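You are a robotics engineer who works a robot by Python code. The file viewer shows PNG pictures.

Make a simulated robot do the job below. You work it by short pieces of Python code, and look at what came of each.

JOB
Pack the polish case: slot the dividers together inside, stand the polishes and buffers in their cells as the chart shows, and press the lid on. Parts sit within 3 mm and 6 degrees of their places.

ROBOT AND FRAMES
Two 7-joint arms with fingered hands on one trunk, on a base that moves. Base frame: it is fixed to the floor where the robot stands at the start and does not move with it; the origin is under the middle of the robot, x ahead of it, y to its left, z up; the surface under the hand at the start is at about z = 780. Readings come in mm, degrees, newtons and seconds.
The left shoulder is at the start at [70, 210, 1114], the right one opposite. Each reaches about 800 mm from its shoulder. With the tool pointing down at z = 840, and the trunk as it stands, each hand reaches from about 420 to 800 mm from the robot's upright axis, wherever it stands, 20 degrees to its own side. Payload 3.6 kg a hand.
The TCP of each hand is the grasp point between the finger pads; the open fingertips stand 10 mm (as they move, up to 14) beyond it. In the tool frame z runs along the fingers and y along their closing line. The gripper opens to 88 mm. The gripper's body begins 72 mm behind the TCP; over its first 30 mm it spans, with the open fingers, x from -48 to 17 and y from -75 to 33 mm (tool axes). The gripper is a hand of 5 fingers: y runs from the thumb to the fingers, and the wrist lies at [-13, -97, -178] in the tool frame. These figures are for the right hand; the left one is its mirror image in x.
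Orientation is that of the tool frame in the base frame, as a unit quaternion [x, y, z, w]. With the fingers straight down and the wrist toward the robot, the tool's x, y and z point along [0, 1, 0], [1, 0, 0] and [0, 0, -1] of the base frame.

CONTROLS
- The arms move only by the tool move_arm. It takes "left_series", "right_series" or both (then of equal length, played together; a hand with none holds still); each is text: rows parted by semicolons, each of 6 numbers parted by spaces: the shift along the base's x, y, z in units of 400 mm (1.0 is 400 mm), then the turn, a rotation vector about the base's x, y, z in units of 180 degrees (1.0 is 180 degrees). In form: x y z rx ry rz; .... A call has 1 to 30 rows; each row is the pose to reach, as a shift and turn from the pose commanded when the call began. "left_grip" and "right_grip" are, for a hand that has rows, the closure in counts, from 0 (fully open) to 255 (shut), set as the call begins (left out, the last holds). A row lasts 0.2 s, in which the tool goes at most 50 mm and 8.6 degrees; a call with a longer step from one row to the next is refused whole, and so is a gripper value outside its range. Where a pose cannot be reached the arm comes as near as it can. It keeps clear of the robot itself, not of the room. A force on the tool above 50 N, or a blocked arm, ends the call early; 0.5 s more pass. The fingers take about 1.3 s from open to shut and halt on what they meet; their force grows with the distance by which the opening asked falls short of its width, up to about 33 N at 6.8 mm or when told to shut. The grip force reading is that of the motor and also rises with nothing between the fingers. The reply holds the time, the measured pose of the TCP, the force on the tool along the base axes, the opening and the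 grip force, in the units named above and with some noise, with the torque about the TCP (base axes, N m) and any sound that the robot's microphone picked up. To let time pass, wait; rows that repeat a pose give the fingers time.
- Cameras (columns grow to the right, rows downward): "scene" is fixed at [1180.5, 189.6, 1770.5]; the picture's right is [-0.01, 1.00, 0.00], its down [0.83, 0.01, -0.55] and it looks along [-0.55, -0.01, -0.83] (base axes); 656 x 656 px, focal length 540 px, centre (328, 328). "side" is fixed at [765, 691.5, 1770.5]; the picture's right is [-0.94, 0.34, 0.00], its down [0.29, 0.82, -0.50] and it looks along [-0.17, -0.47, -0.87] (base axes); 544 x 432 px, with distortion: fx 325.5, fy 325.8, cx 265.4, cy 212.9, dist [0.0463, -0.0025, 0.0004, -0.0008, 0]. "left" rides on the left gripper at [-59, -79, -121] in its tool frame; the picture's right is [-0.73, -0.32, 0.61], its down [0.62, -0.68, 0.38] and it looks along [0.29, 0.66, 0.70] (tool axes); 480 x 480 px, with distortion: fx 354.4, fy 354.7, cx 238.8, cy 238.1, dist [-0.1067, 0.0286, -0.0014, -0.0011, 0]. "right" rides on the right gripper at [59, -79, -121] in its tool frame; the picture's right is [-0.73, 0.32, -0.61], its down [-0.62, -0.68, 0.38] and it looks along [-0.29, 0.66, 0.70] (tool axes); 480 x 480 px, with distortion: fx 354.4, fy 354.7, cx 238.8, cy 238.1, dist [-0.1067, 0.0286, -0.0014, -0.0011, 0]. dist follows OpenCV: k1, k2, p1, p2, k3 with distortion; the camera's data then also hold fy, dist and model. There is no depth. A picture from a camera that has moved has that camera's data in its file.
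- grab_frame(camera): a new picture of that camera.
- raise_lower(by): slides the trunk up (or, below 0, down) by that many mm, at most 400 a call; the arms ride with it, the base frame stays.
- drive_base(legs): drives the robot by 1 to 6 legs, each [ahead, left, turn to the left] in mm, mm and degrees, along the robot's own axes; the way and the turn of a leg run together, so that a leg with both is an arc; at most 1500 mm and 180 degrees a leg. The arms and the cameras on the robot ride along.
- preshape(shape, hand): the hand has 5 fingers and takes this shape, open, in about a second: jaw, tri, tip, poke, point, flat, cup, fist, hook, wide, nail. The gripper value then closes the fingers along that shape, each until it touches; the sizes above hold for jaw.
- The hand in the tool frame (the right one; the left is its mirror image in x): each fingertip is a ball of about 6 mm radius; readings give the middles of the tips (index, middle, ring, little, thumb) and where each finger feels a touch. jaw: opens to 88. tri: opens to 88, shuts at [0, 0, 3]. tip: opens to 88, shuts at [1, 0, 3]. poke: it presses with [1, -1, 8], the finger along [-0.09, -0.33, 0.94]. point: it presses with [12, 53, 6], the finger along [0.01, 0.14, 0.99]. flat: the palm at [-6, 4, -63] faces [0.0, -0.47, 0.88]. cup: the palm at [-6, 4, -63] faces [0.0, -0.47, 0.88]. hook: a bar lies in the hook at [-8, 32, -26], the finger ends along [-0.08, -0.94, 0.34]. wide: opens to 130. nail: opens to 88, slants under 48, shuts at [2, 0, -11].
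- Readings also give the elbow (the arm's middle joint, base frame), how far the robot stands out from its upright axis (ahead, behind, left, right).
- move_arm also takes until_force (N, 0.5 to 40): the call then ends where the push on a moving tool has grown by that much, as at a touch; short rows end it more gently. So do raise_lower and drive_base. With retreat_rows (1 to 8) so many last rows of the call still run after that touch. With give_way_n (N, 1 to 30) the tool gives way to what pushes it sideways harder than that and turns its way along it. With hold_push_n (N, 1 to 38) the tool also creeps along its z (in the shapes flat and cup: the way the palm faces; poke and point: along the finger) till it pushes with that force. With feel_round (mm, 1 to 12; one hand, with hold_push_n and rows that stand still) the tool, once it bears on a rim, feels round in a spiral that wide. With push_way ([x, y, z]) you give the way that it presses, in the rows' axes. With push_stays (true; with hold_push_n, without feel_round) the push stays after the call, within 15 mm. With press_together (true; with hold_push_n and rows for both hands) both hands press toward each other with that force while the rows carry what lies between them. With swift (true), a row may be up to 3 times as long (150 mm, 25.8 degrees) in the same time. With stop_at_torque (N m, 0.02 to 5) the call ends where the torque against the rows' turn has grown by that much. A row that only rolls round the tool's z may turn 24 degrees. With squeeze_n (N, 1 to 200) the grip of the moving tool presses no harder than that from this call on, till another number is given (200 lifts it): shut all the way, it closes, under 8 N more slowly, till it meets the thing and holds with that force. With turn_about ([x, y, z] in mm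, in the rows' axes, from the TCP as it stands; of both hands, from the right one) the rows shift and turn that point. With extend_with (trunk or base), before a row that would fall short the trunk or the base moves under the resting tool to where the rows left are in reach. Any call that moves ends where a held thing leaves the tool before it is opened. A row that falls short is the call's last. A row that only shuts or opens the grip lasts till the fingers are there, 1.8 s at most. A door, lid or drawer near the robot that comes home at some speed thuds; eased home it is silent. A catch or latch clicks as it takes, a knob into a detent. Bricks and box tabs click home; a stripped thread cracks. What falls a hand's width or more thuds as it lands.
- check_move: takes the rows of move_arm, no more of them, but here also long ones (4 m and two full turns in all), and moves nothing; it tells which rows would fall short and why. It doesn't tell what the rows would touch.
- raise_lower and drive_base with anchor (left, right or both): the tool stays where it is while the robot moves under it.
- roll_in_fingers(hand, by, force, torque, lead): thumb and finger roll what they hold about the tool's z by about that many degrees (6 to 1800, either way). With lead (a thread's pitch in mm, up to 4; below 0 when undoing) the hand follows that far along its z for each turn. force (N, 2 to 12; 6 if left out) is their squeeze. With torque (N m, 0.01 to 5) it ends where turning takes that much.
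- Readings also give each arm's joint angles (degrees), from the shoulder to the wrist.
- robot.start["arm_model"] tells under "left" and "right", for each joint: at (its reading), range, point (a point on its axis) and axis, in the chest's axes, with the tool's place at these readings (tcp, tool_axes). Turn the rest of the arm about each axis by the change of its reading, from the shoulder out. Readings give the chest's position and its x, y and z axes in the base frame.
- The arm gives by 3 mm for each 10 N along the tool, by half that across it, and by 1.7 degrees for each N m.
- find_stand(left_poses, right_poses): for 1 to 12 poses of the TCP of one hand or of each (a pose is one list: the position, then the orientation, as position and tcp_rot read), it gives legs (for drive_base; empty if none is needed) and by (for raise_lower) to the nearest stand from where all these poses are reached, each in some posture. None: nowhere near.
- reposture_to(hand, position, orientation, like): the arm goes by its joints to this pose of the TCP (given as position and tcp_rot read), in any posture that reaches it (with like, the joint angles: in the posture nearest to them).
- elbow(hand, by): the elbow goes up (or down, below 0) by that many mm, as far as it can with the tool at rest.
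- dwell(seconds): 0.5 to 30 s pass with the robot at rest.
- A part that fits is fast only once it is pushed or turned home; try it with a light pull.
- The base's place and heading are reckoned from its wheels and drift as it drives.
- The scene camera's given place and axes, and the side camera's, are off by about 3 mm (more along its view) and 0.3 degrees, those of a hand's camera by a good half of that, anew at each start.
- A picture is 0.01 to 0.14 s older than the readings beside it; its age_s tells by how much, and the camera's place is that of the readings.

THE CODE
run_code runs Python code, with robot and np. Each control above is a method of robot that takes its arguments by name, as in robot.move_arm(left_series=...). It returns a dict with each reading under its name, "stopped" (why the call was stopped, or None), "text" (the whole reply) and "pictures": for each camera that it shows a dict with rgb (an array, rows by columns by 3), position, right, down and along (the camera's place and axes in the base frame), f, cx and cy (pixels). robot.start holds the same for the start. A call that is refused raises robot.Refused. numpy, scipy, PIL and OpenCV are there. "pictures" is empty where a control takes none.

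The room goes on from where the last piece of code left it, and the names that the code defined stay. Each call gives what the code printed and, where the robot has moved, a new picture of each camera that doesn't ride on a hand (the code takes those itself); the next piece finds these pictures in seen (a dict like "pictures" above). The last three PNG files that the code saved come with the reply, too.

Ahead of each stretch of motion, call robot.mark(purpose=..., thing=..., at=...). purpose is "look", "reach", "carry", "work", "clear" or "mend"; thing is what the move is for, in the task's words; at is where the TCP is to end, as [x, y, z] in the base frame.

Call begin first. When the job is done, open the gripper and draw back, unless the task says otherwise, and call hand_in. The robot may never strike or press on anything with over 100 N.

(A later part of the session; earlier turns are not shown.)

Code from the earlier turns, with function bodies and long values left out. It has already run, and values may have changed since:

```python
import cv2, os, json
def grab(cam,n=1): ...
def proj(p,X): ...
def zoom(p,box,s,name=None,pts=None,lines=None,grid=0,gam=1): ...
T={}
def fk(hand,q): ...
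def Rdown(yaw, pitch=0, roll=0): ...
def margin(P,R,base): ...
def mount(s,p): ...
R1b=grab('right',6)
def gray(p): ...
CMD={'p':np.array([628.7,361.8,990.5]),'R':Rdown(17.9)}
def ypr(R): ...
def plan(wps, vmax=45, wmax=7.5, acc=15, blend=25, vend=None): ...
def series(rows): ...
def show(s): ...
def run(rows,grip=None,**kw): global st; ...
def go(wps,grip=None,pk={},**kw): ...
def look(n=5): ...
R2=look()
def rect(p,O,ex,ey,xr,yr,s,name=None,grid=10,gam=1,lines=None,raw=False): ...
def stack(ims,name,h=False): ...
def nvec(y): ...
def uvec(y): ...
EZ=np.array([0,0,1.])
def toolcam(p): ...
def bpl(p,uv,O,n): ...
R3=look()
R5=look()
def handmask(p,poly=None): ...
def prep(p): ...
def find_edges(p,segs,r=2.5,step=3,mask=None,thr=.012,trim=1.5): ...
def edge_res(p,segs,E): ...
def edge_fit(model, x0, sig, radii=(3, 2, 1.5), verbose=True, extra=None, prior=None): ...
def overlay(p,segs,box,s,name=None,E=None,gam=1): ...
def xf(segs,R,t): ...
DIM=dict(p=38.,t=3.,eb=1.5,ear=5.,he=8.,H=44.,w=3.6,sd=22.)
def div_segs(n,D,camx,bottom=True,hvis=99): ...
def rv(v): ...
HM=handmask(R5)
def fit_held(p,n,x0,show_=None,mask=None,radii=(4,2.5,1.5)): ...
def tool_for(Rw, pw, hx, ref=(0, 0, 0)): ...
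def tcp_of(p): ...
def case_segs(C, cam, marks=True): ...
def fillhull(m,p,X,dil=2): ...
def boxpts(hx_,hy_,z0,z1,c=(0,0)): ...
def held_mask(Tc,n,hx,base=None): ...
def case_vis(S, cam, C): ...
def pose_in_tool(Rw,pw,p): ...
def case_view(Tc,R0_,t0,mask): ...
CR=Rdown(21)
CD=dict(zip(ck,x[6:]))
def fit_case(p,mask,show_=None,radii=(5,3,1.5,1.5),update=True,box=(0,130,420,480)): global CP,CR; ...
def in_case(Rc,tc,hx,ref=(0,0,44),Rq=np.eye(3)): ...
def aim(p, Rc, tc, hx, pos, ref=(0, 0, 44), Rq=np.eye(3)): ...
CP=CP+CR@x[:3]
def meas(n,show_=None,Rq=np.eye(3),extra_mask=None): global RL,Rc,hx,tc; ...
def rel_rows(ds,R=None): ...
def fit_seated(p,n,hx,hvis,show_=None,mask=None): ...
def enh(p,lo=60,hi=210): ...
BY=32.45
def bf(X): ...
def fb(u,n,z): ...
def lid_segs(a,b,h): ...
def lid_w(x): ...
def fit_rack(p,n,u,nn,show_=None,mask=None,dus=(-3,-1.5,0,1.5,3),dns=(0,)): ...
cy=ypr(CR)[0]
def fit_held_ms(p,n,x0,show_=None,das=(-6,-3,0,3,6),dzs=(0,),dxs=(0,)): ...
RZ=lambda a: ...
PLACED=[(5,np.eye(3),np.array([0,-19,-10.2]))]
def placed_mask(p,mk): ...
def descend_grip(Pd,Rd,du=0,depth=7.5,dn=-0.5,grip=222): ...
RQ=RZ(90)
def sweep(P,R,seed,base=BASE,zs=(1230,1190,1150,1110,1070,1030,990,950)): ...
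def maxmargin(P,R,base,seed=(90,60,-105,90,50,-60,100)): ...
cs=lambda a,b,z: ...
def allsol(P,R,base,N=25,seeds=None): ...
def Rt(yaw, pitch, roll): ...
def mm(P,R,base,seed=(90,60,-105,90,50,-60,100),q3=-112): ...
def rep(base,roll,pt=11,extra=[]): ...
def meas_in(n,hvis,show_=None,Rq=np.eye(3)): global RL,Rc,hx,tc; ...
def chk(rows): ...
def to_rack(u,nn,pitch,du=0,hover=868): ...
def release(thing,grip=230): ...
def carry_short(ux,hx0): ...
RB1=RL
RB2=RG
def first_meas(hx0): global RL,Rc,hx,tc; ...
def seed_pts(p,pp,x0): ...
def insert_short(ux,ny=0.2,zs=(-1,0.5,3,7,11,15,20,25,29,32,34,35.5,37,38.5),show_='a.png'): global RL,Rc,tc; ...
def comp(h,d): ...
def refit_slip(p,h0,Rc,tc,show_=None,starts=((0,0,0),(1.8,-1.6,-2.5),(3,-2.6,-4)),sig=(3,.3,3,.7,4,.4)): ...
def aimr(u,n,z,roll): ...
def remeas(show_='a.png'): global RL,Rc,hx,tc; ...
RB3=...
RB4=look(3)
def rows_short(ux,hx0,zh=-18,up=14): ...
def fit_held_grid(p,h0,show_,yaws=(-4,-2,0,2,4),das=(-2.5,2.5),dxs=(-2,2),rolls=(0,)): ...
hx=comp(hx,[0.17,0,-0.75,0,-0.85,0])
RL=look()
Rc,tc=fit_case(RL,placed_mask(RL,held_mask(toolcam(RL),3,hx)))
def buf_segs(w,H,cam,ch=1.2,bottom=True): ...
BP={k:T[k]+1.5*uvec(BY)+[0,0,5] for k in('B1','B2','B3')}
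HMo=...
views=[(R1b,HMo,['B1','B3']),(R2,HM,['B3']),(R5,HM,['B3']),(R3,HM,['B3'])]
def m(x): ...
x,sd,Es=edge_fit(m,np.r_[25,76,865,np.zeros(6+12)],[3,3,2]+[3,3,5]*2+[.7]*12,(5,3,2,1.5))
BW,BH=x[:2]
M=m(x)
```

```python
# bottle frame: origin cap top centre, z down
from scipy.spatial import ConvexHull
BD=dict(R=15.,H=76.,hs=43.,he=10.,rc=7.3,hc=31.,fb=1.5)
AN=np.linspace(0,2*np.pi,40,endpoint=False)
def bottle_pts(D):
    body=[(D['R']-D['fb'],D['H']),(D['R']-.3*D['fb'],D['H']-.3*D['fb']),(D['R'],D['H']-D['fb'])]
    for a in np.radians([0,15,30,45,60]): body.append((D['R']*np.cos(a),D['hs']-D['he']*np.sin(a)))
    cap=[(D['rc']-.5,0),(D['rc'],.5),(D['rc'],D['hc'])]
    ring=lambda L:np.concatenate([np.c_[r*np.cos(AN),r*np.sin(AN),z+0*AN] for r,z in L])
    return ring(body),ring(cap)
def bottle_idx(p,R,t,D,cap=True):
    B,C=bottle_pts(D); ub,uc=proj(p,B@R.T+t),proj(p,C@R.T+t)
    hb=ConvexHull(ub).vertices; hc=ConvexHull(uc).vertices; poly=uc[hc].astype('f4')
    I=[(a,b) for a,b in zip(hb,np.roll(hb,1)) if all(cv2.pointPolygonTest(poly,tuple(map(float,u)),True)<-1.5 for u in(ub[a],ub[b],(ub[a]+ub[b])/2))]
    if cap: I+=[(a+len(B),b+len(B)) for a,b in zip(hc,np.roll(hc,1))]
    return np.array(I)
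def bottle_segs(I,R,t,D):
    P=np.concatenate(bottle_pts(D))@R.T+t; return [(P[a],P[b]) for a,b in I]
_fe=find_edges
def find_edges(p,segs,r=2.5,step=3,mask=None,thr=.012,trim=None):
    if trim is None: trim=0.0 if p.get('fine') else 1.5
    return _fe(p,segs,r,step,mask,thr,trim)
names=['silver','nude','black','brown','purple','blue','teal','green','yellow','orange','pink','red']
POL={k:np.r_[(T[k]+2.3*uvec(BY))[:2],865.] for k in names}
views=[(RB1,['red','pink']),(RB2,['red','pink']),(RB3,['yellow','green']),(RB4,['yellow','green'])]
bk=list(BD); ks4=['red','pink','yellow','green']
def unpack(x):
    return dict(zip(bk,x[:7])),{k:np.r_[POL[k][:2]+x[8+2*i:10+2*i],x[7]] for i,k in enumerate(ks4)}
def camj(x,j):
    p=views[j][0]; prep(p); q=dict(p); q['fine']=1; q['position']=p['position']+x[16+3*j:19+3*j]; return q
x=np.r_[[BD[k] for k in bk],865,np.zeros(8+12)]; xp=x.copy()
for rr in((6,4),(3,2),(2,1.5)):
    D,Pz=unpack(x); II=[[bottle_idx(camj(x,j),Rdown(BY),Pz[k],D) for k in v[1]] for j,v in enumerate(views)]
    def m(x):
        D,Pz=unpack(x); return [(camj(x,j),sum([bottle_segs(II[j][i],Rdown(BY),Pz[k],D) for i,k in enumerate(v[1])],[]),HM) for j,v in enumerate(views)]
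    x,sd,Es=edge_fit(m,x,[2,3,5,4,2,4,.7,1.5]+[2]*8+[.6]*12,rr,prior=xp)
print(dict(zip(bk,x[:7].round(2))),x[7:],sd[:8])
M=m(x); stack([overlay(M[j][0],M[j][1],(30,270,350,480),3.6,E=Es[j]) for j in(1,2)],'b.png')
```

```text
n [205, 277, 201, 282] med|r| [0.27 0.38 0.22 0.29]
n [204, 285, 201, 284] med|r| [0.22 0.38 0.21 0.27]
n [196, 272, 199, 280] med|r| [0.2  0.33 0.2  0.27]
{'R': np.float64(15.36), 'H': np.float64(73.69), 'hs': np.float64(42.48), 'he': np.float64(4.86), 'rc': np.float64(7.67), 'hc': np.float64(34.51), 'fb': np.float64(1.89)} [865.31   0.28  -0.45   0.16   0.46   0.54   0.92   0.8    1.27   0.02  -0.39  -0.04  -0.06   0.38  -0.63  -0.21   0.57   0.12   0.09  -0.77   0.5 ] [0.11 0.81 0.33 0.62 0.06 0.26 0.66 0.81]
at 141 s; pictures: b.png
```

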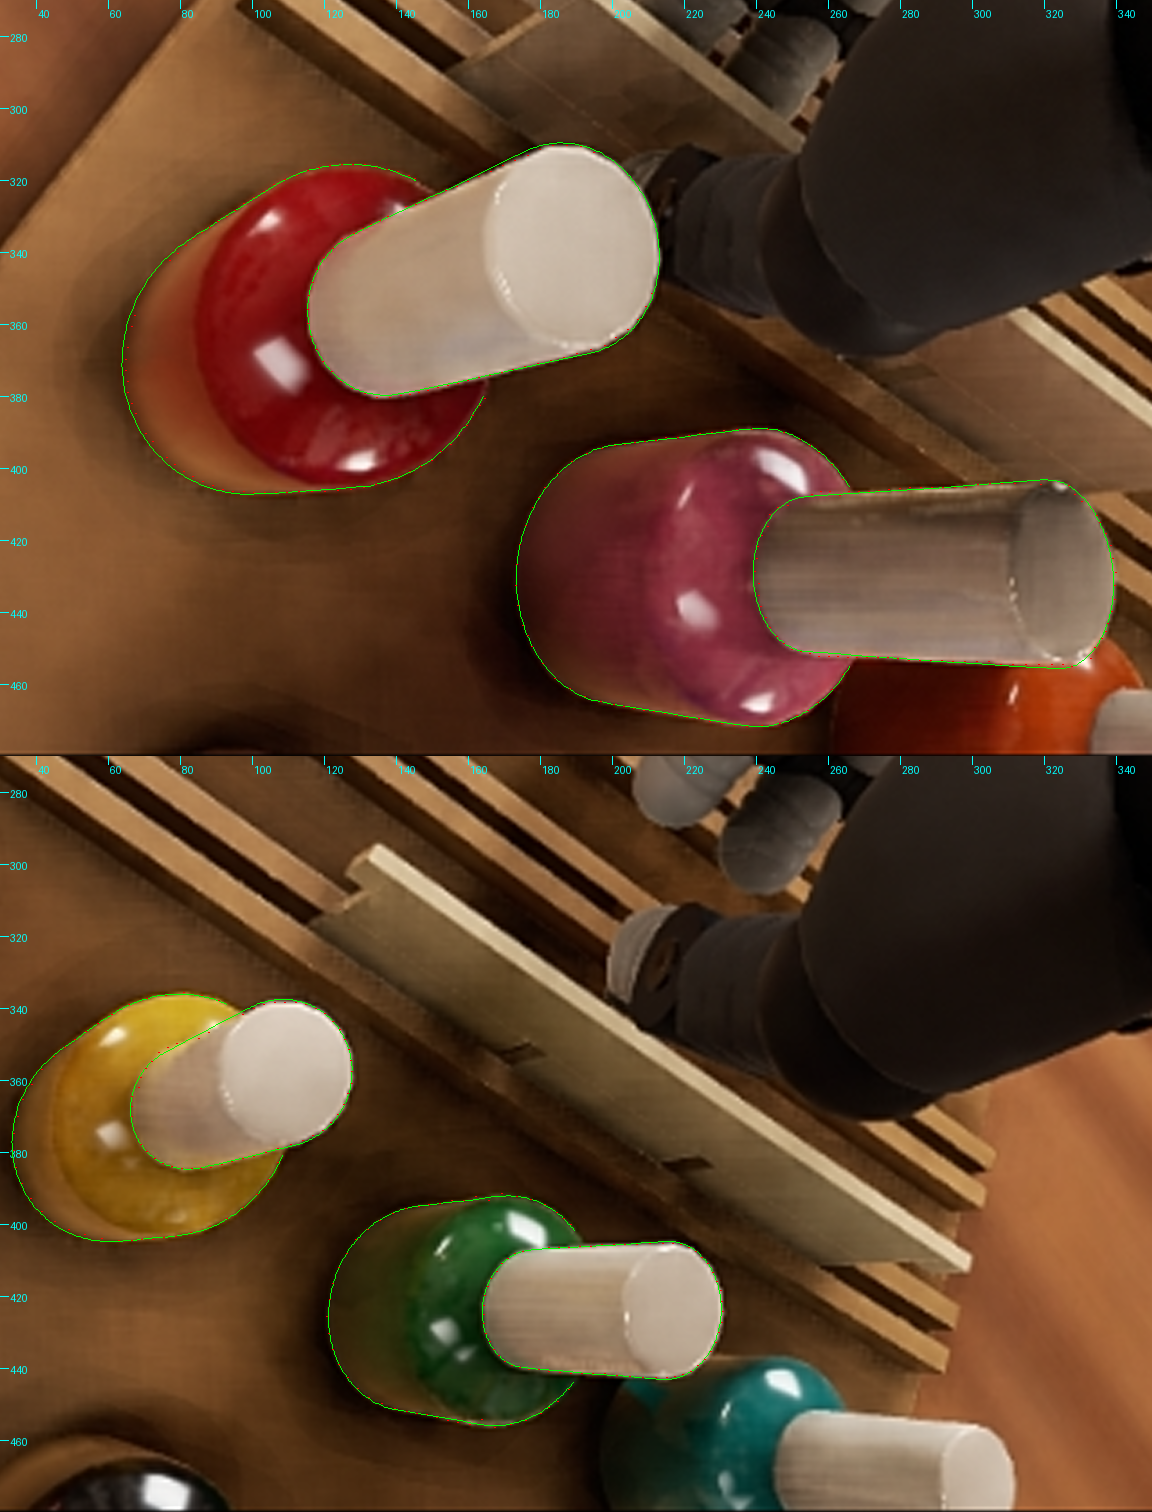

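```python
BD=dict(zip(bk,x[:7])); BD['H']=74.5
release("short divider")
p0=CMD['p'].copy(); g=BP['B1']
robot.mark(purpose="reach",thing="buffer",at=[g[0],g[1],858])
rows=plan([(p0+[0,0,45],CMD['R'],25),((700,60,985),Rdown(-5,3),150),((g[0],g[1],900+255),Rdown(BY+1))],acc=12,wmax=8.2)
if chk(rows):
    run(rows,grip=140)
    st=robot.raise_lower(by=-255); CMD['p']=CMD['p']-[0,0,255]; show(st); print(st['chest position'],st['right_fingertips'])
    RL=look(); zoom(RL,(0,100,420,480),3,'a.png')
    SC=grab('scene',6); zoom(SC,(75,315,215,430),8,'b.png')
```

```text
t 142.2 stop None | pos [652.0, -121.3, 829.6] cmd [ 650.7 -121.6  827.7] ypr [-70.44   8.86  -0.6 ] cmd [-70.43   8.84  -0.71] 
   F [-0.8, 0.3, 0.0] M [0.03, -0.01, 0.0] w 9.4 gf 0.1 q [42.9, 45.6, -94.6, 65.5, 29.7, -73.9, 141.1]
    {'right_mean force': [0.08, -0.93, 1.04], "right joints allow a turn about the tool's z of": [60.0, -170.0]}
t 147.3 stop None | pos [771.5, 324.7, 1154.6] cmd [ 769.26  325.1  1155.  ] ypr [33.03 -0.46 -0.12] cmd [33.45  0.    0.  ] 
   F [-0.3, 0.3, 0.5] M [-0.01, 0.02, 0.0] w 38.7 gf 0.1 q [85.3, 23.1, -91.6, 70.3, 64.2, -55.4, 40.2]
    {"right joints allow a turn about the tool's z of": [80.0, -60.0]}
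t 151.0 stop None | pos [771.7, 324.6, 902.1] cmd [769.26 325.1  900.  ] ypr [33.03 -0.46 -0.12] cmd [33.45  0.    0.  ] 
   F [-0.7, -0.9, -0.8] M [0.02, -0.04, -0.02] w 38.7 gf 0.1 q [85.7, 23.1, -92.5, 70.2, 64.7, -54.8, 40.3]
[111.1, 188.1, 1132.1] [[6.3, 24.9, 3.2], [-7.9, 26.1, 4.4], [-20.4, -4.6, -46.6], [-31.4, -6.0, -53.0], [-1.1, -25.9, 1.5]]
at 151 s; pictures: scene, side, a.png, b.png
```

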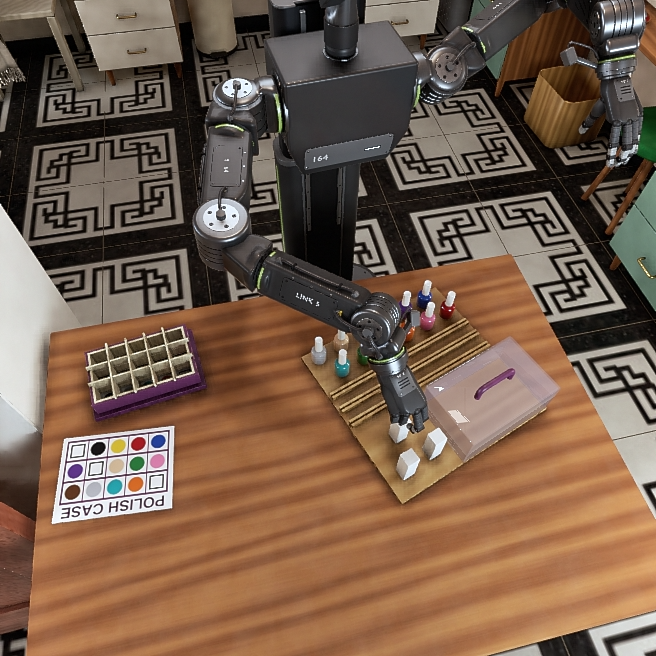

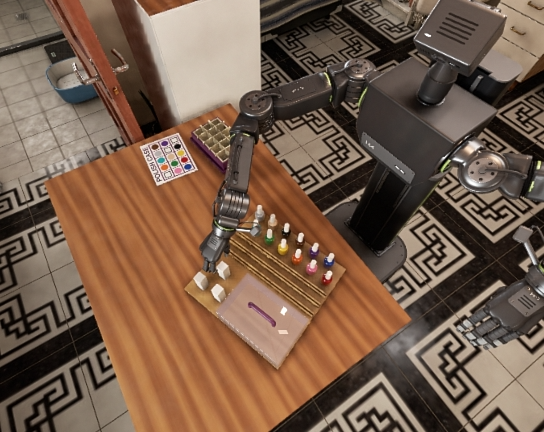

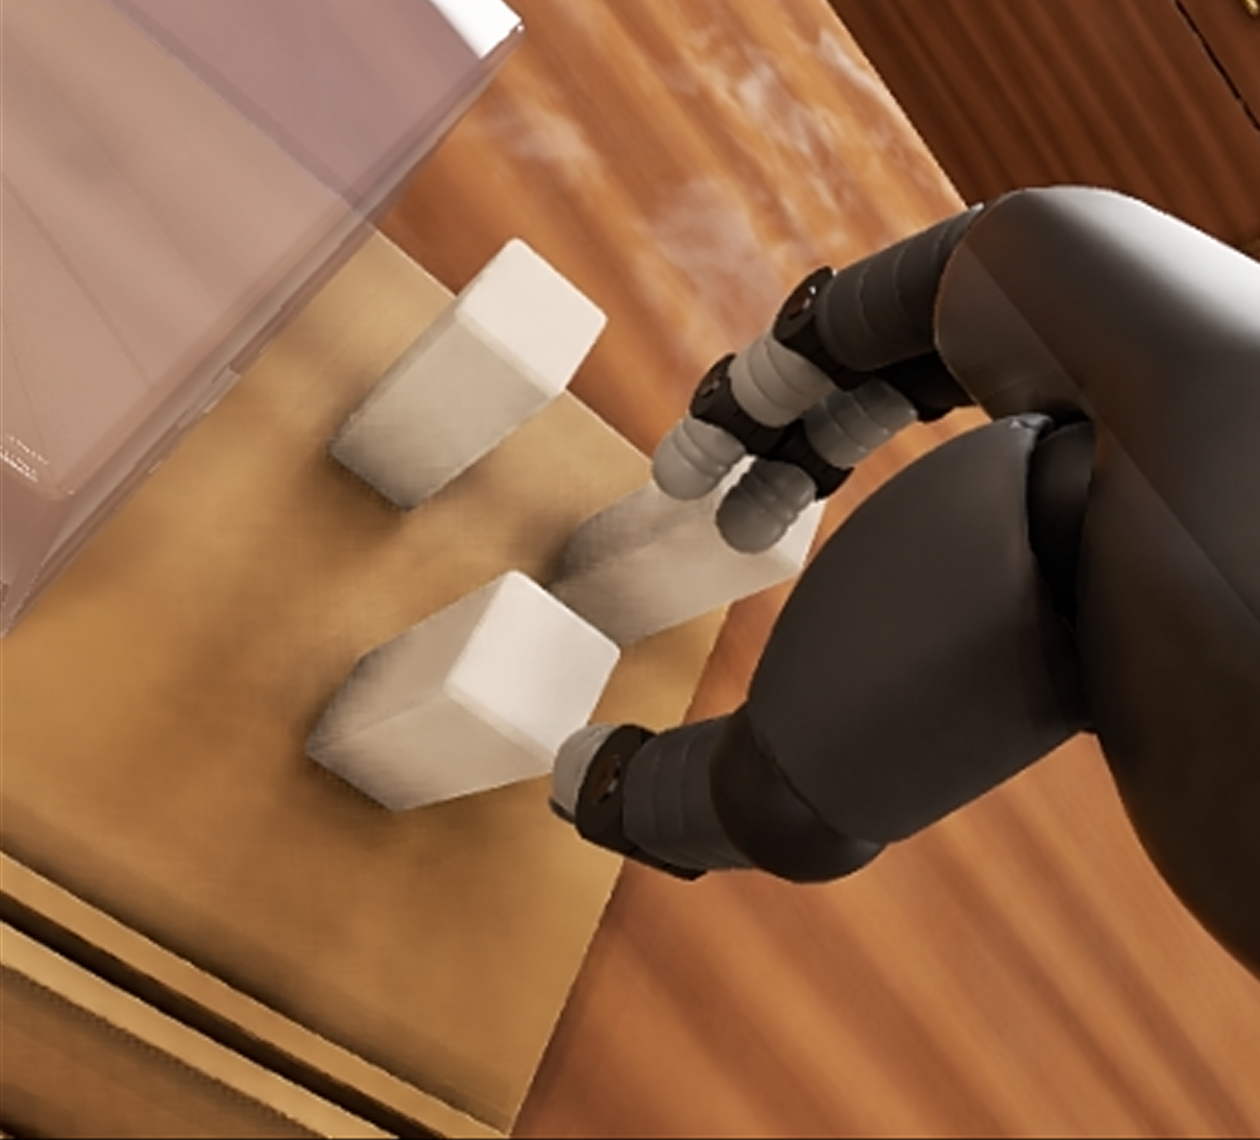

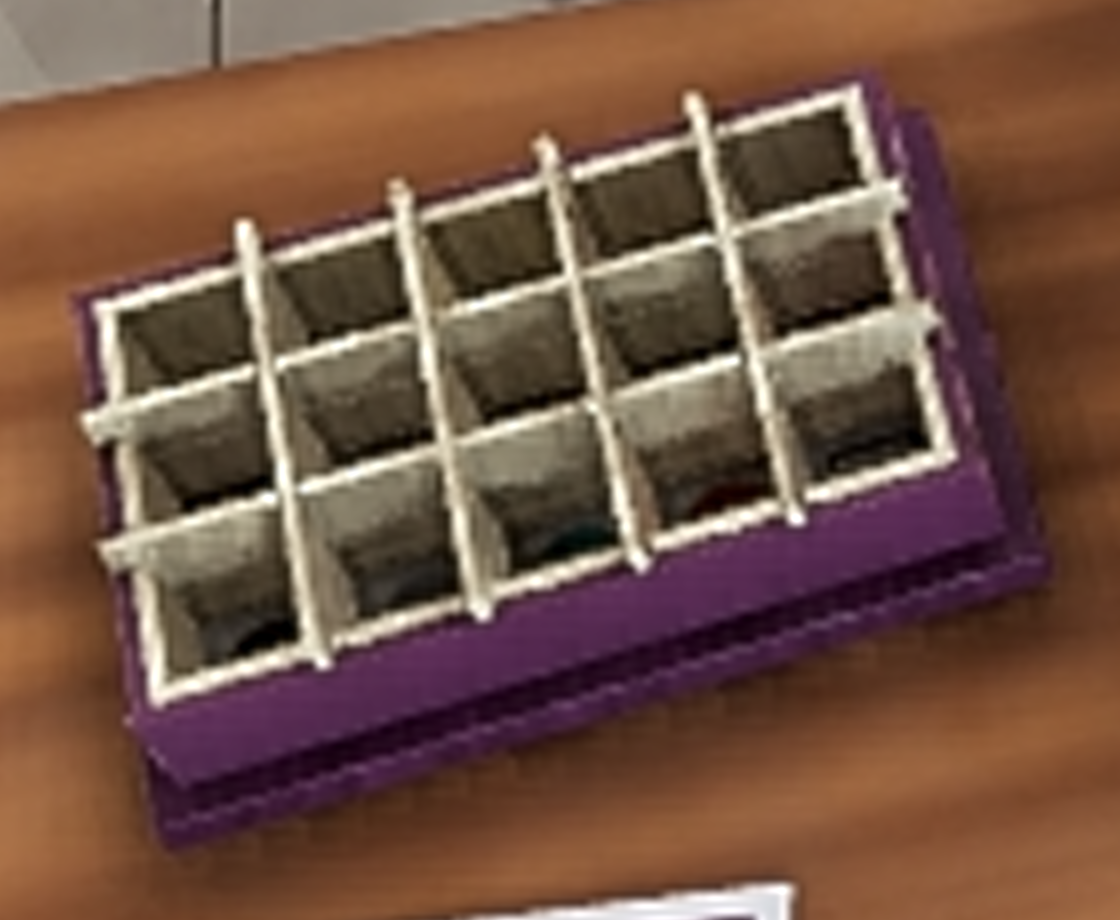

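```python
HMb=handmask(RL,[(480,205),(360,158),(322,168),(262,190),(215,250),(222,268),(240,286),(262,286),(275,262),(262,300),(247,335),(190,338),(182,365),(200,388),(232,396),(275,398),(362,345),(385,395),(440,445),(445,480),(480,480)])
def fit_buf(p,k,mask,show_=None):
    O=BP[k]; cam=Rdown(BY).T@(p['position']-O)
    m=lambda x:[(p,xf(buf_segs(x[4],x[5],cam),Rdown(BY+x[3]),O+x[:3]),mask)]
    x,sd,Es=edge_fit(m,[0,0,0,0,BW,BH],[3,3,.8,4,.15,1],(6,4,2,1.5)); print(k,x,sd,'tcp-cmd',tcp_of(p)[0]-p['cmd'][0])
    if show_: overlay(p,m(x)[0][1],(60,150,320,400),4.5,show_,Es[0])
    return O+x[:3],BY+x[3]
Pb,yb=fit_buf(RL,'B1',HMb,'a.png')
BP['B3'],y3=fit_buf(RL,'B3',HMb); BP['B2'],y2=fit_buf(RL,'B2',HMb)
print(Pb,yb,BP)
```

```text
n [91] med|r| [0.29]
B1 [ 0.08  0.42 -0.07 -0.83 25.71 72.27] [0.37 0.05 0.61 0.45 0.1  0.48] tcp-cmd [ 1.87 -0.39  2.08]
n [85] med|r| [0.25]
B3 [-0.85 -0.47  0.77 -0.47 26.   70.79] [0.5  0.22 0.63 0.38 0.11 0.42] tcp-cmd [ 1.87 -0.39  2.08]
n [40] med|r| [0.07]
B2 [-0.92  1.55 -0.12 -0.2  25.66 73.02] [0.7  0.08 0.72 1.16 0.13 0.62] tcp-cmd [ 1.87 -0.39  2.08]
[769.34 325.52 863.82] 31.62017387402275 {'B1': array([769.26, 325.1 , 863.89]), 'B2': array([840.68, 335.09, 865.18]), 'B3': array([799.9 , 386.47, 864.66])}
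at 151 s; pictures: a.png
```

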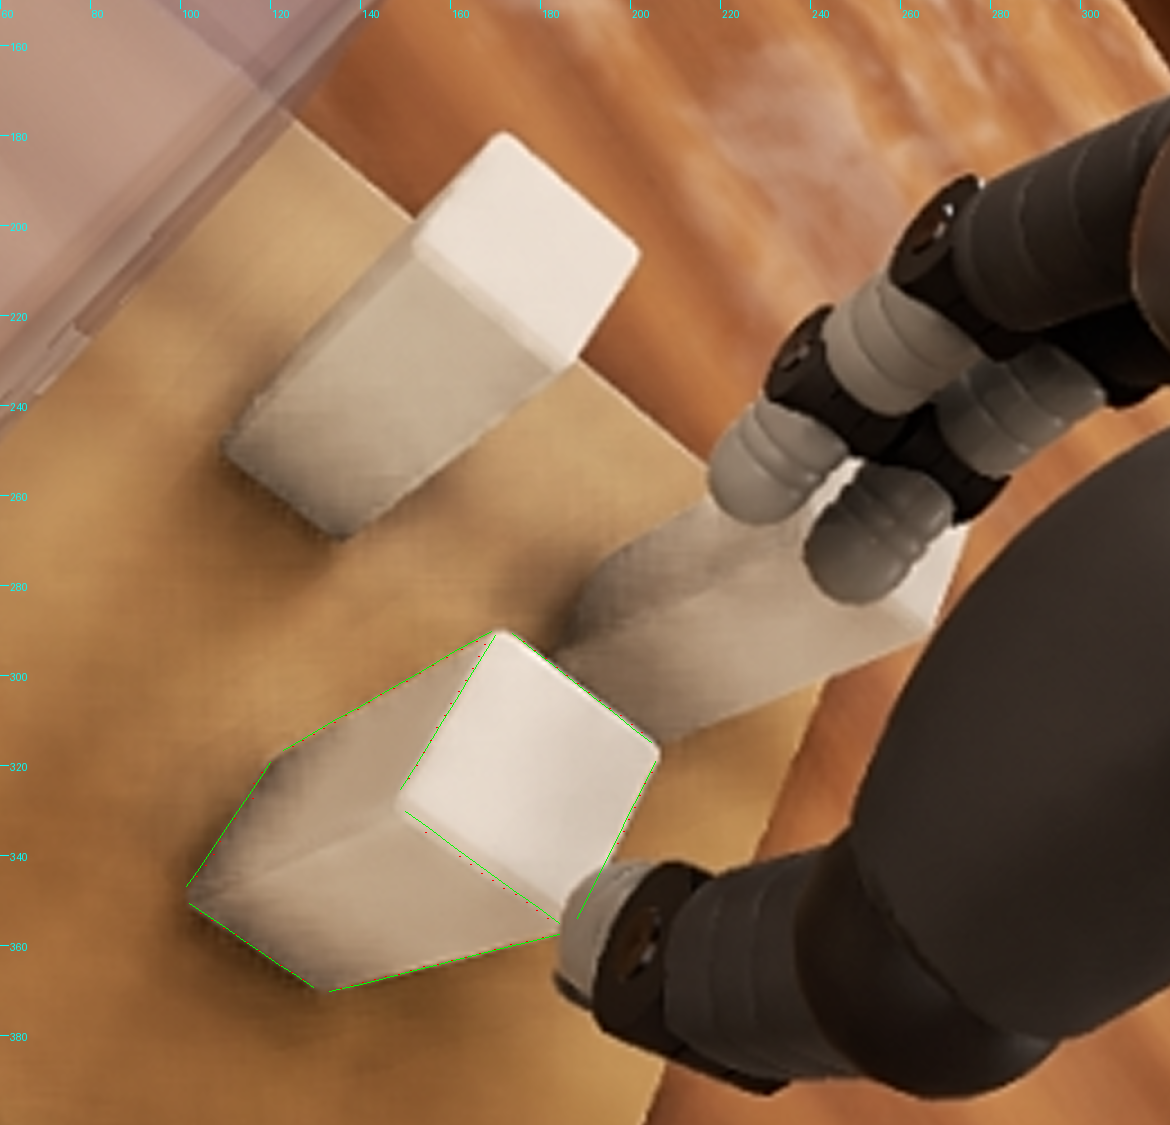

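```python
def descend_to(tgt,yaw=None,grip=None):
    d=tgt-tcp_of(RL)[0]; h=np.array([d[0],d[1],0]); H=-d[2]
    Rn=CMD['R'] if yaw is None else Rdown(yaw)@tcp_of(RL)[1].T@CMD['R']
    fr=(.2,.55,.85,1) if H<32 else (.15,.42,.68,.88,1)
    run(rel_rows([h*min(1,f*3)-EZ*H*f for f in fr],Rn),grip=grip)
def cell(r,c): return np.array([(c-2)*38.,(r-1)*38.])
descend_to(Pb-6*EZ,32.2)
run([(CMD['p'],CMD['R'])],grip=255,squeeze_n=10); print(st['right_fingertips'],st.get('right_touch'))
RG=look(3)
def carry_rows(cl,L,yaw,lift,zc=17,mid=None):
    # L: length of the part below the TCP
    p0=CMD['p'].copy(); P_=CP+CR@np.array([cl[0],cl[1],-zc-L]); R_=Rdown(yaw)
    w=[(p0+[0,0,lift],CMD['R'],30)]+([mid] if mid else [])+[(P_+[0,0,22],R_,40),(P_,R_)]
    return plan(w,acc=12),P_
rows,P_=carry_rows(cell(0,0),67,cy,70,zc=18)
robot.mark(purpose="carry",thing="buffer",at=list(P_-[0,0,51]))
if chk(rows): run(rows)
print(st['right_fingertips'])
RL=look()
zoom(RG,(0,100,420,480),2.5,'a.png'); zoom(RL,(0,100,420,480),3,'b.png')
```

```text
t 152.5 stop None | pos [768.6, 323.3, 857.0] cmd [767.47 325.92 855.74] ypr [32.51  0.16 -0.05] cmd [32.51  0.44  0.28] 
   F [0.4, 0.1, -0.1] M [-0.02, 0.01, 0.01] w 38.7 gf 0.1 q [81.1, 22.5, -93.4, 69.1, 59.8, -50.9, 43.2]
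    {"right joints allow a turn about the tool's z of": [80.0, -60.0]}
t 154.4 stop None | pos [768.5, 323.3, 856.8] cmd [767.47 325.92 855.74] ypr [32.51  0.26  0.01] cmd [32.51  0.44  0.28] 
   F [0.0, 1.0, 0.3] M [0.03, -0.03, 0.01] w 20.1 gf 9.6 q [81.1, 22.5, -93.4, 69.1, 59.8, -50.8, 43.2]
    {'right_mean force': [0.17, -0.13, 0.2], 'right_touch': [[7.8, 11.0, 3.2], [-6.9, 11.0, 3.9], None, None, [-0.2, -15.1, 2.7]], "right joints allow a turn about the tool's z of": [80.0, -60.0]}
[[7.2, 15.0, 3.4], [-7.5, 13.5, 4.1], [-20.4, -5.7, -51.2], [-30.7, -6.6, -55.8], [-0.4, -19.9, 1.8]] [[7.8, 11.0, 3.2], [-6.9, 11.0, 3.9], None, None, [-0.2, -15.1, 2.7]]
t 159.4 stop None | pos [633.4, -272.3, 914.7] cmd [ 631.52 -274.73  914.82] ypr [21.03 -0.19 -0.13] cmd [20.94  0.   -0.  ] 
   F [0.1, -0.5, -0.1] M [0.0, 0.02, -0.01] w 20.8 gf 10.3 q [89.4, 110.3, -95.5, 94.4, 104.3, -49.7, -25.2]
    {'right_touch': [[7.6, 11.7, 3.0], [-6.7, 11.2, 2.8], None, None, [-0.5, -15.1, 2.0]], "right joints allow a turn about the tool's z of": [80.0, -50.0]}
[[8.8, 15.0, 2.2], [-6.5, 14.3, 3.7], [-20.9, -2.9, -54.4], [-31.4, -4.6, -58.9], [-0.4, -19.9, 1.8]]
at 159 s; pictures: scene, side, a.png, b.png
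```

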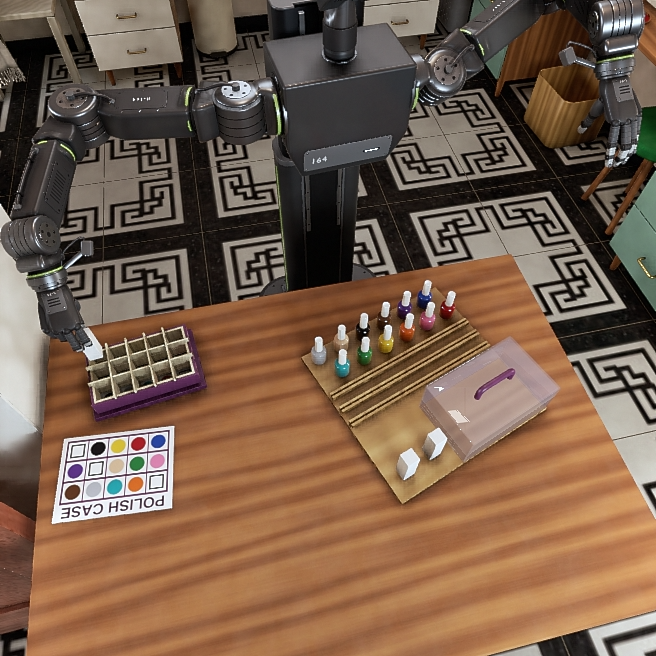

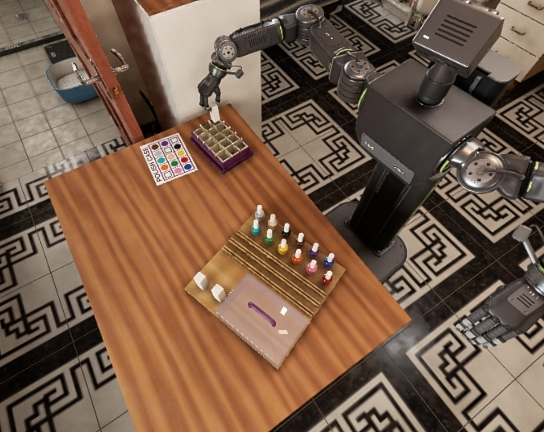

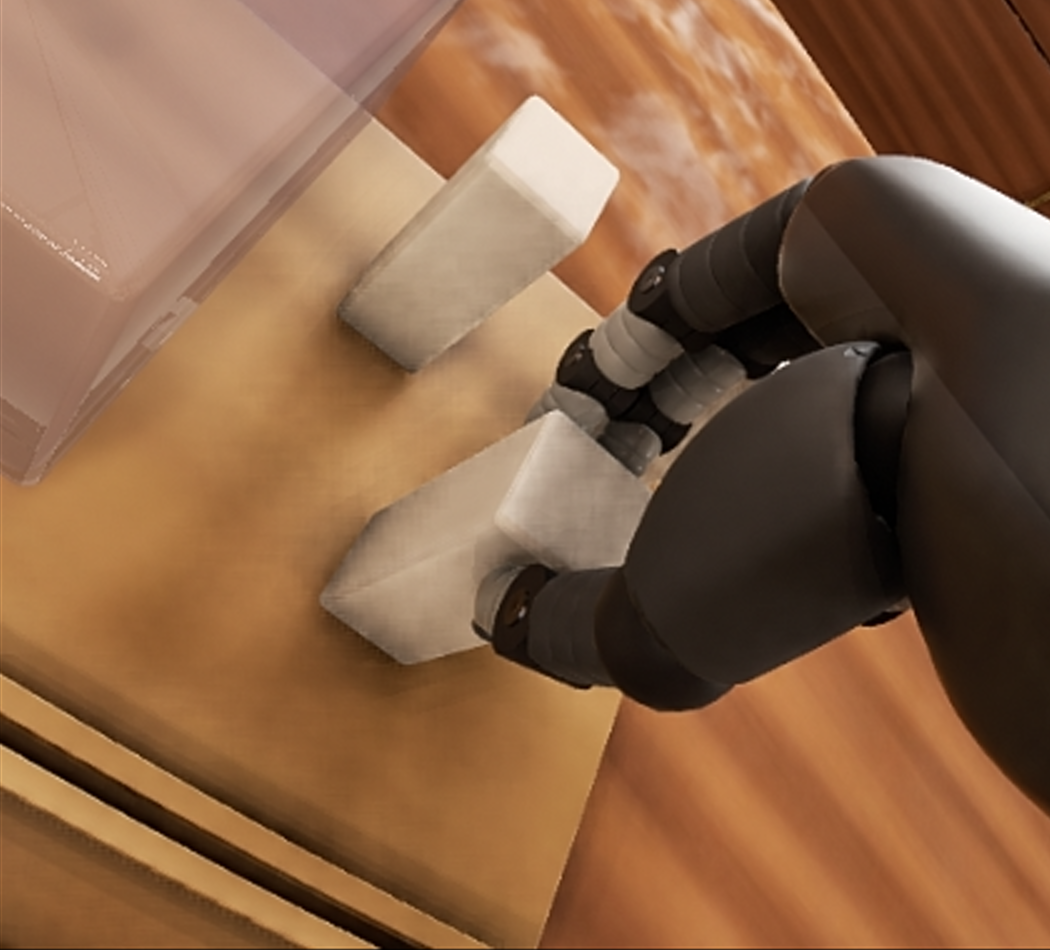

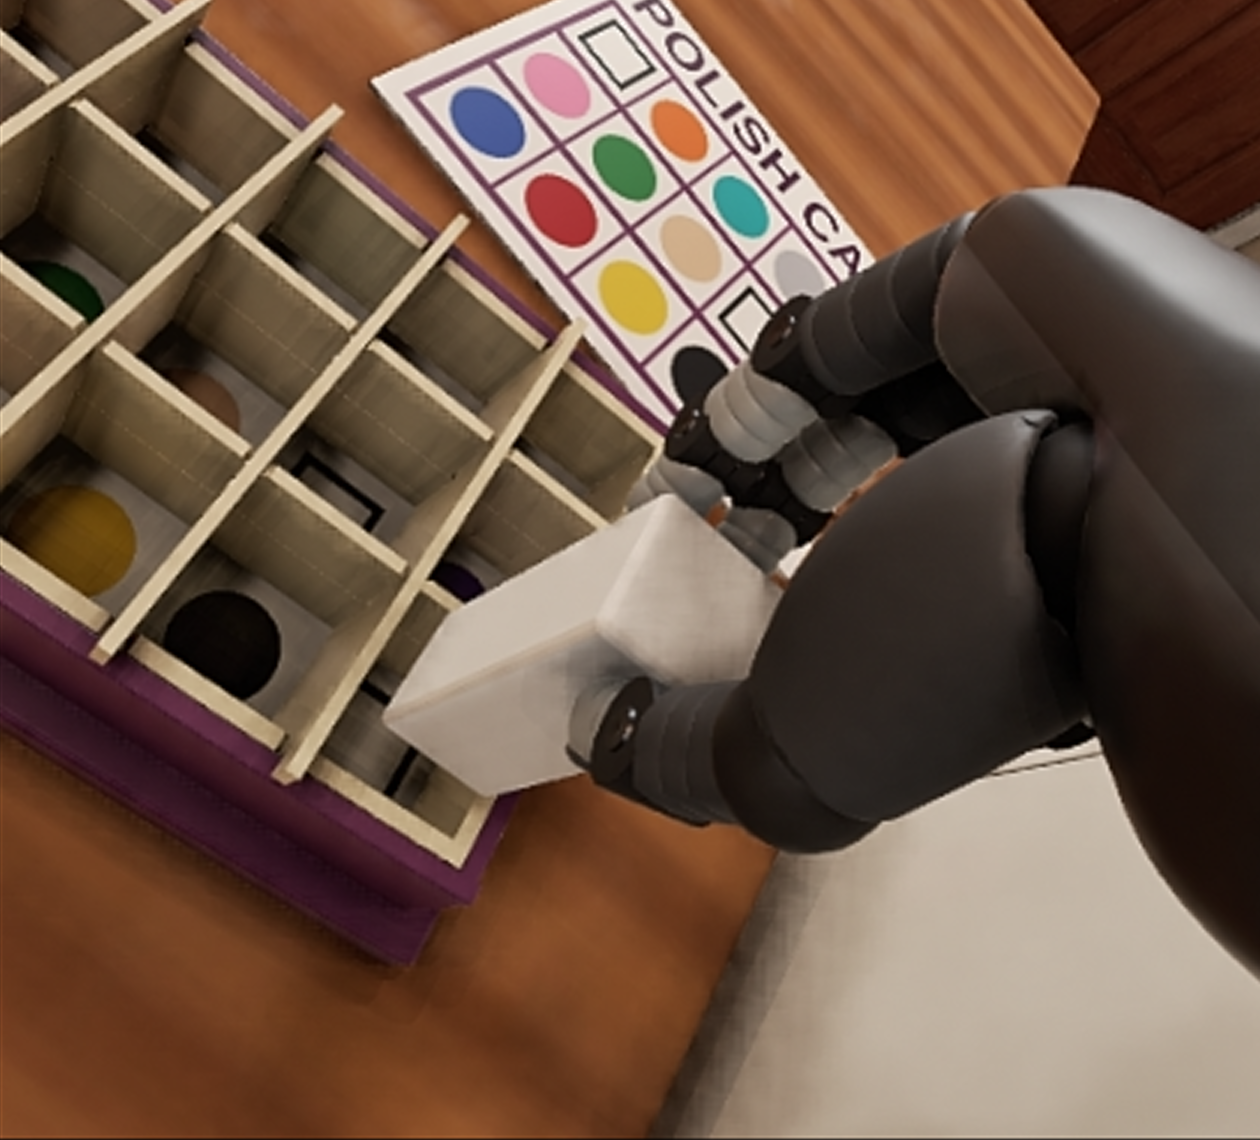

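```python
import inspect, time
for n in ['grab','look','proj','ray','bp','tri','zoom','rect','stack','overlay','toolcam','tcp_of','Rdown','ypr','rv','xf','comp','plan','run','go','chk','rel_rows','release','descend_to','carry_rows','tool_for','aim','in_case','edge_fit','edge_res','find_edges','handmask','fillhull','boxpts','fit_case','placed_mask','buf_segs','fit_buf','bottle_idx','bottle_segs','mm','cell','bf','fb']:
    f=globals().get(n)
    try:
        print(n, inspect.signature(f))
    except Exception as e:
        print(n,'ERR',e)
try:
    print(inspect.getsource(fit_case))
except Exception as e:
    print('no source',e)
print(CMD)
print(RL.keys())
from PIL import Image
Image.fromarray(RL['rgb']).resize((960,960),Image.BICUBIC).save('a.png')
```

```text
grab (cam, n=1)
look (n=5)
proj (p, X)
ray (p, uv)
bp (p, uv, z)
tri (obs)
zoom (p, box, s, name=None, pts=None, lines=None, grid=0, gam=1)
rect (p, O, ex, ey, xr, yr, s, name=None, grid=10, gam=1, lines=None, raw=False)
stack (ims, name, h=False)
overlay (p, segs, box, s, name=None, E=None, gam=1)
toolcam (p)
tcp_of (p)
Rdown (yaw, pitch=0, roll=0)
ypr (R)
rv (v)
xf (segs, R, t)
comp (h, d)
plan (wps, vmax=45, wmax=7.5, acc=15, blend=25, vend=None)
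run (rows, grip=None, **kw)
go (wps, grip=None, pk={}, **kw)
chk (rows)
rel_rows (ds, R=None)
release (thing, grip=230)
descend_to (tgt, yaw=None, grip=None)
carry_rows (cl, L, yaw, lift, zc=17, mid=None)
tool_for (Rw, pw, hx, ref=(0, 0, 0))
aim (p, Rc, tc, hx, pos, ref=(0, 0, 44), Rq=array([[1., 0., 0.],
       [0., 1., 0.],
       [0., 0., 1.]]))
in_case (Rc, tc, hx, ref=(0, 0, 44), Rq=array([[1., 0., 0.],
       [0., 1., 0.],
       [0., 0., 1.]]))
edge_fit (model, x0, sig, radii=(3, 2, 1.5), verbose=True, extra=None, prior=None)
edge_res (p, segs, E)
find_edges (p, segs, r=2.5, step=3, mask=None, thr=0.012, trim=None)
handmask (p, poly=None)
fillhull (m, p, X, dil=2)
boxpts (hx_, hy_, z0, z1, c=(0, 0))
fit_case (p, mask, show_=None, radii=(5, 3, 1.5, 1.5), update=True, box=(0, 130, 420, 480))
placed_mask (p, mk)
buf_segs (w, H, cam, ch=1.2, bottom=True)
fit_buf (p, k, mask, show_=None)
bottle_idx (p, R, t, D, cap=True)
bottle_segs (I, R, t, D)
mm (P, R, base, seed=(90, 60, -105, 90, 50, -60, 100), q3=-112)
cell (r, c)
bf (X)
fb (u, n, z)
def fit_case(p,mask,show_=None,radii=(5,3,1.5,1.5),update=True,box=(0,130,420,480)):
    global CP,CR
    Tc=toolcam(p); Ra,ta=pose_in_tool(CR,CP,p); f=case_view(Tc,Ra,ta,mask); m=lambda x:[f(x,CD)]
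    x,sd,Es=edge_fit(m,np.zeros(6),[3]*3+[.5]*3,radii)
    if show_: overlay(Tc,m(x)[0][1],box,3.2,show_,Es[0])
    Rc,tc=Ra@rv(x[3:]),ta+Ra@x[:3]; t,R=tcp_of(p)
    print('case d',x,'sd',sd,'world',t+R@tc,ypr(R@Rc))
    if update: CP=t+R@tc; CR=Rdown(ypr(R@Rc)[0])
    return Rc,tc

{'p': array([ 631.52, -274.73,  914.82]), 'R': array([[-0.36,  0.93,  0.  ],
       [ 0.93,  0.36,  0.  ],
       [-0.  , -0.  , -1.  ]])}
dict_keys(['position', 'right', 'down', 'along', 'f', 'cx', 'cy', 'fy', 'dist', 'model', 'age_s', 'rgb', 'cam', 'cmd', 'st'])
at 159 s; pictures: a.png
```

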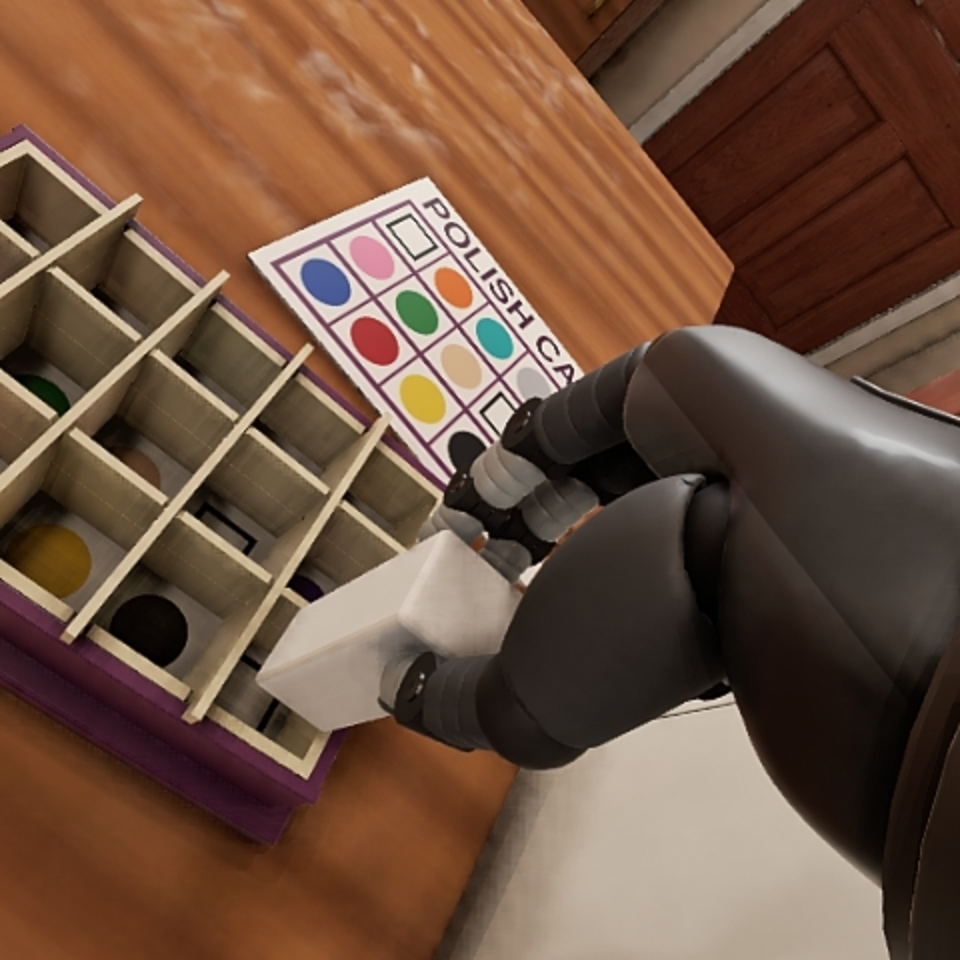

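```python
ITEMS={}   # (r,c)->kind
def seg_hit(X,cam,lo,hi):
    d=cam-X
    with np.errstate(divide='ignore',invalid='ignore'):
        t1=(lo-X)/d; t2=(hi-X)/d
    tn=np.minimum(t1,t2).max(1); tf=np.maximum(t1,t2).min(1)
    return (tf>np.maximum(tn,0))&(tn<1)
def occluders(g=.8):
    B=[]
    for y in(-19,19): B+=[((-96.7,y-1.5-g,-10.2-g),(96.7,y+1.5+g,34)),((-101.8-g,y-1.5-g,-10.2-g),(101.8+g,y+1.5+g,-1))]
    for x in(-57,-19,19,57): B+=[((x-1.5-g,-58.7,-10.2-g),(x+1.5+g,58.7,34)),((x-1.5-g,-63.8-g,-10.2-g),(x+1.5+g,63.8+g,-1))]
    return [(np.array(a,float),np.array(b,float)) for a,b in B]
def item_boxes(g=2.5):
    B=[]
    for (r,c),k in ITEMS.items():
        o=np.r_[cell(r,c),0]
        if k=='buf': B.append((o+[-14-g,-14-g,-39.5],o+[14+g,14+g,34]))
        else: B+=[(o+[-14-g,-14-g,-8],o+[14+g,14+g,34]),(o+[-7-g,-7-g,-42],o+[7+g,7+g,0])]
    return B
def split(S,L=9):
    O=[]
    for s in S:
        a,b=np.array(s[0],float),np.array(s[1],float); n=max(1,int(np.ceil(np.linalg.norm(b-a)/L)))
        for i in range(n): O.append((a+(b-a)*i/n,a+(b-a)*(i+1)/n)+tuple(s[2:]))
    return O
def top_segs():
    S=[];z=-10.2
    xs=[-101.8,-57,-19,19,57,101.8]; ys=[-63.8,-19,19,63.8]
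    for y in(-19,19):
        for a,b in zip(xs[:-1],xs[1:]):
            for e in(-1,1): S.append(((a+3,y+e*1.5,z),(b-3,y+e*1.5,z),(0,-e,0)))
    for x in(-57,-19,19,57):
        for a,b in zip(ys[:-1],ys[1:]):
            for e in(-1,1): S.append(((x+e*1.5,a+3,z),(x+e*1.5,b-3,z),(-e,0,0)))
    return S
def vis_segs(cam):
    S=case_segs(CD,cam); S=[S[i] for i in case_vis(S,cam,CD)]
    S=[s for s in S if not(abs(s[0][2]-2)<1e-6)]          # groove edges are filled now
    S=split(S,14); T=split(top_segs(),17)
    def free(S,B):
        A=np.array([[s[0],(s[0]+s[1])/2,s[1]] for s in S]).reshape(-1,3); h=np.zeros(len(A),bool)
        for lo,hi in B: h|=seg_hit(A,cam,lo,hi)
        return [s for s,k in zip(S,h.reshape(-1,3).any(1)) if not k]
    return free(S,occluders()+item_boxes())+free(T,item_boxes())
def fit_case2(p,mask,show_=None,radii=(5,3,1.5,1.5),update=True,box=(0,40,300,440),s=2.6):
    global CP,CR
    Tc=toolcam(p); Tc['fine']=1; Ra,ta=pose_in_tool(CR,CP,p); S=vis_segs(Ra.T@(Tc['position']-ta))
    m=lambda x:[(Tc,xf(S,Ra@rv(x[3:6]),ta+Ra@x[:3]),mask)]
    x,sd,Es=edge_fit(m,np.zeros(6),[3]*3+[.5]*3,radii)
    if show_: overlay(Tc,m(x)[0][1],box,s,show_,Es[0])
    Rc,tc=Ra@rv(x[3:]),ta+Ra@x[:3]; t,R=tcp_of(p)
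    print('case d',x,'sd',sd,'world',t+R@tc,ypr(R@Rc))
    if update: CP=t+R@tc; CR=Rdown(ypr(R@Rc)[0])
    return Rc,tc
HMB=handmask(RL,[(480,205),(360,158),(322,168),(255,198),(222,232),(205,262),(225,262),(250,275),(262,290),(245,322),(200,322),(187,345),(205,365),(245,380),(285,386),(335,356),(362,362),(385,395),(440,445),(445,480),(480,480)])
Tc=toolcam(RL)
def held_buf_model(hx,cam): 
    R=rv(hx[3:6]); return xf(buf_segs(BW,BH,R.T@(cam-hx[:3])),R,hx[:3])
hx0=np.array([-2,-2.5,-6.5,0,0,0.])
overlay(Tc,held_buf_model(hx0,Tc['position']),(100,230,300,400),5,'a.png')
zoom(RL,(100,230,300,400),5,'b.png',grid=20)
```

```text
at 159 s; pictures: a.png, b.png
```

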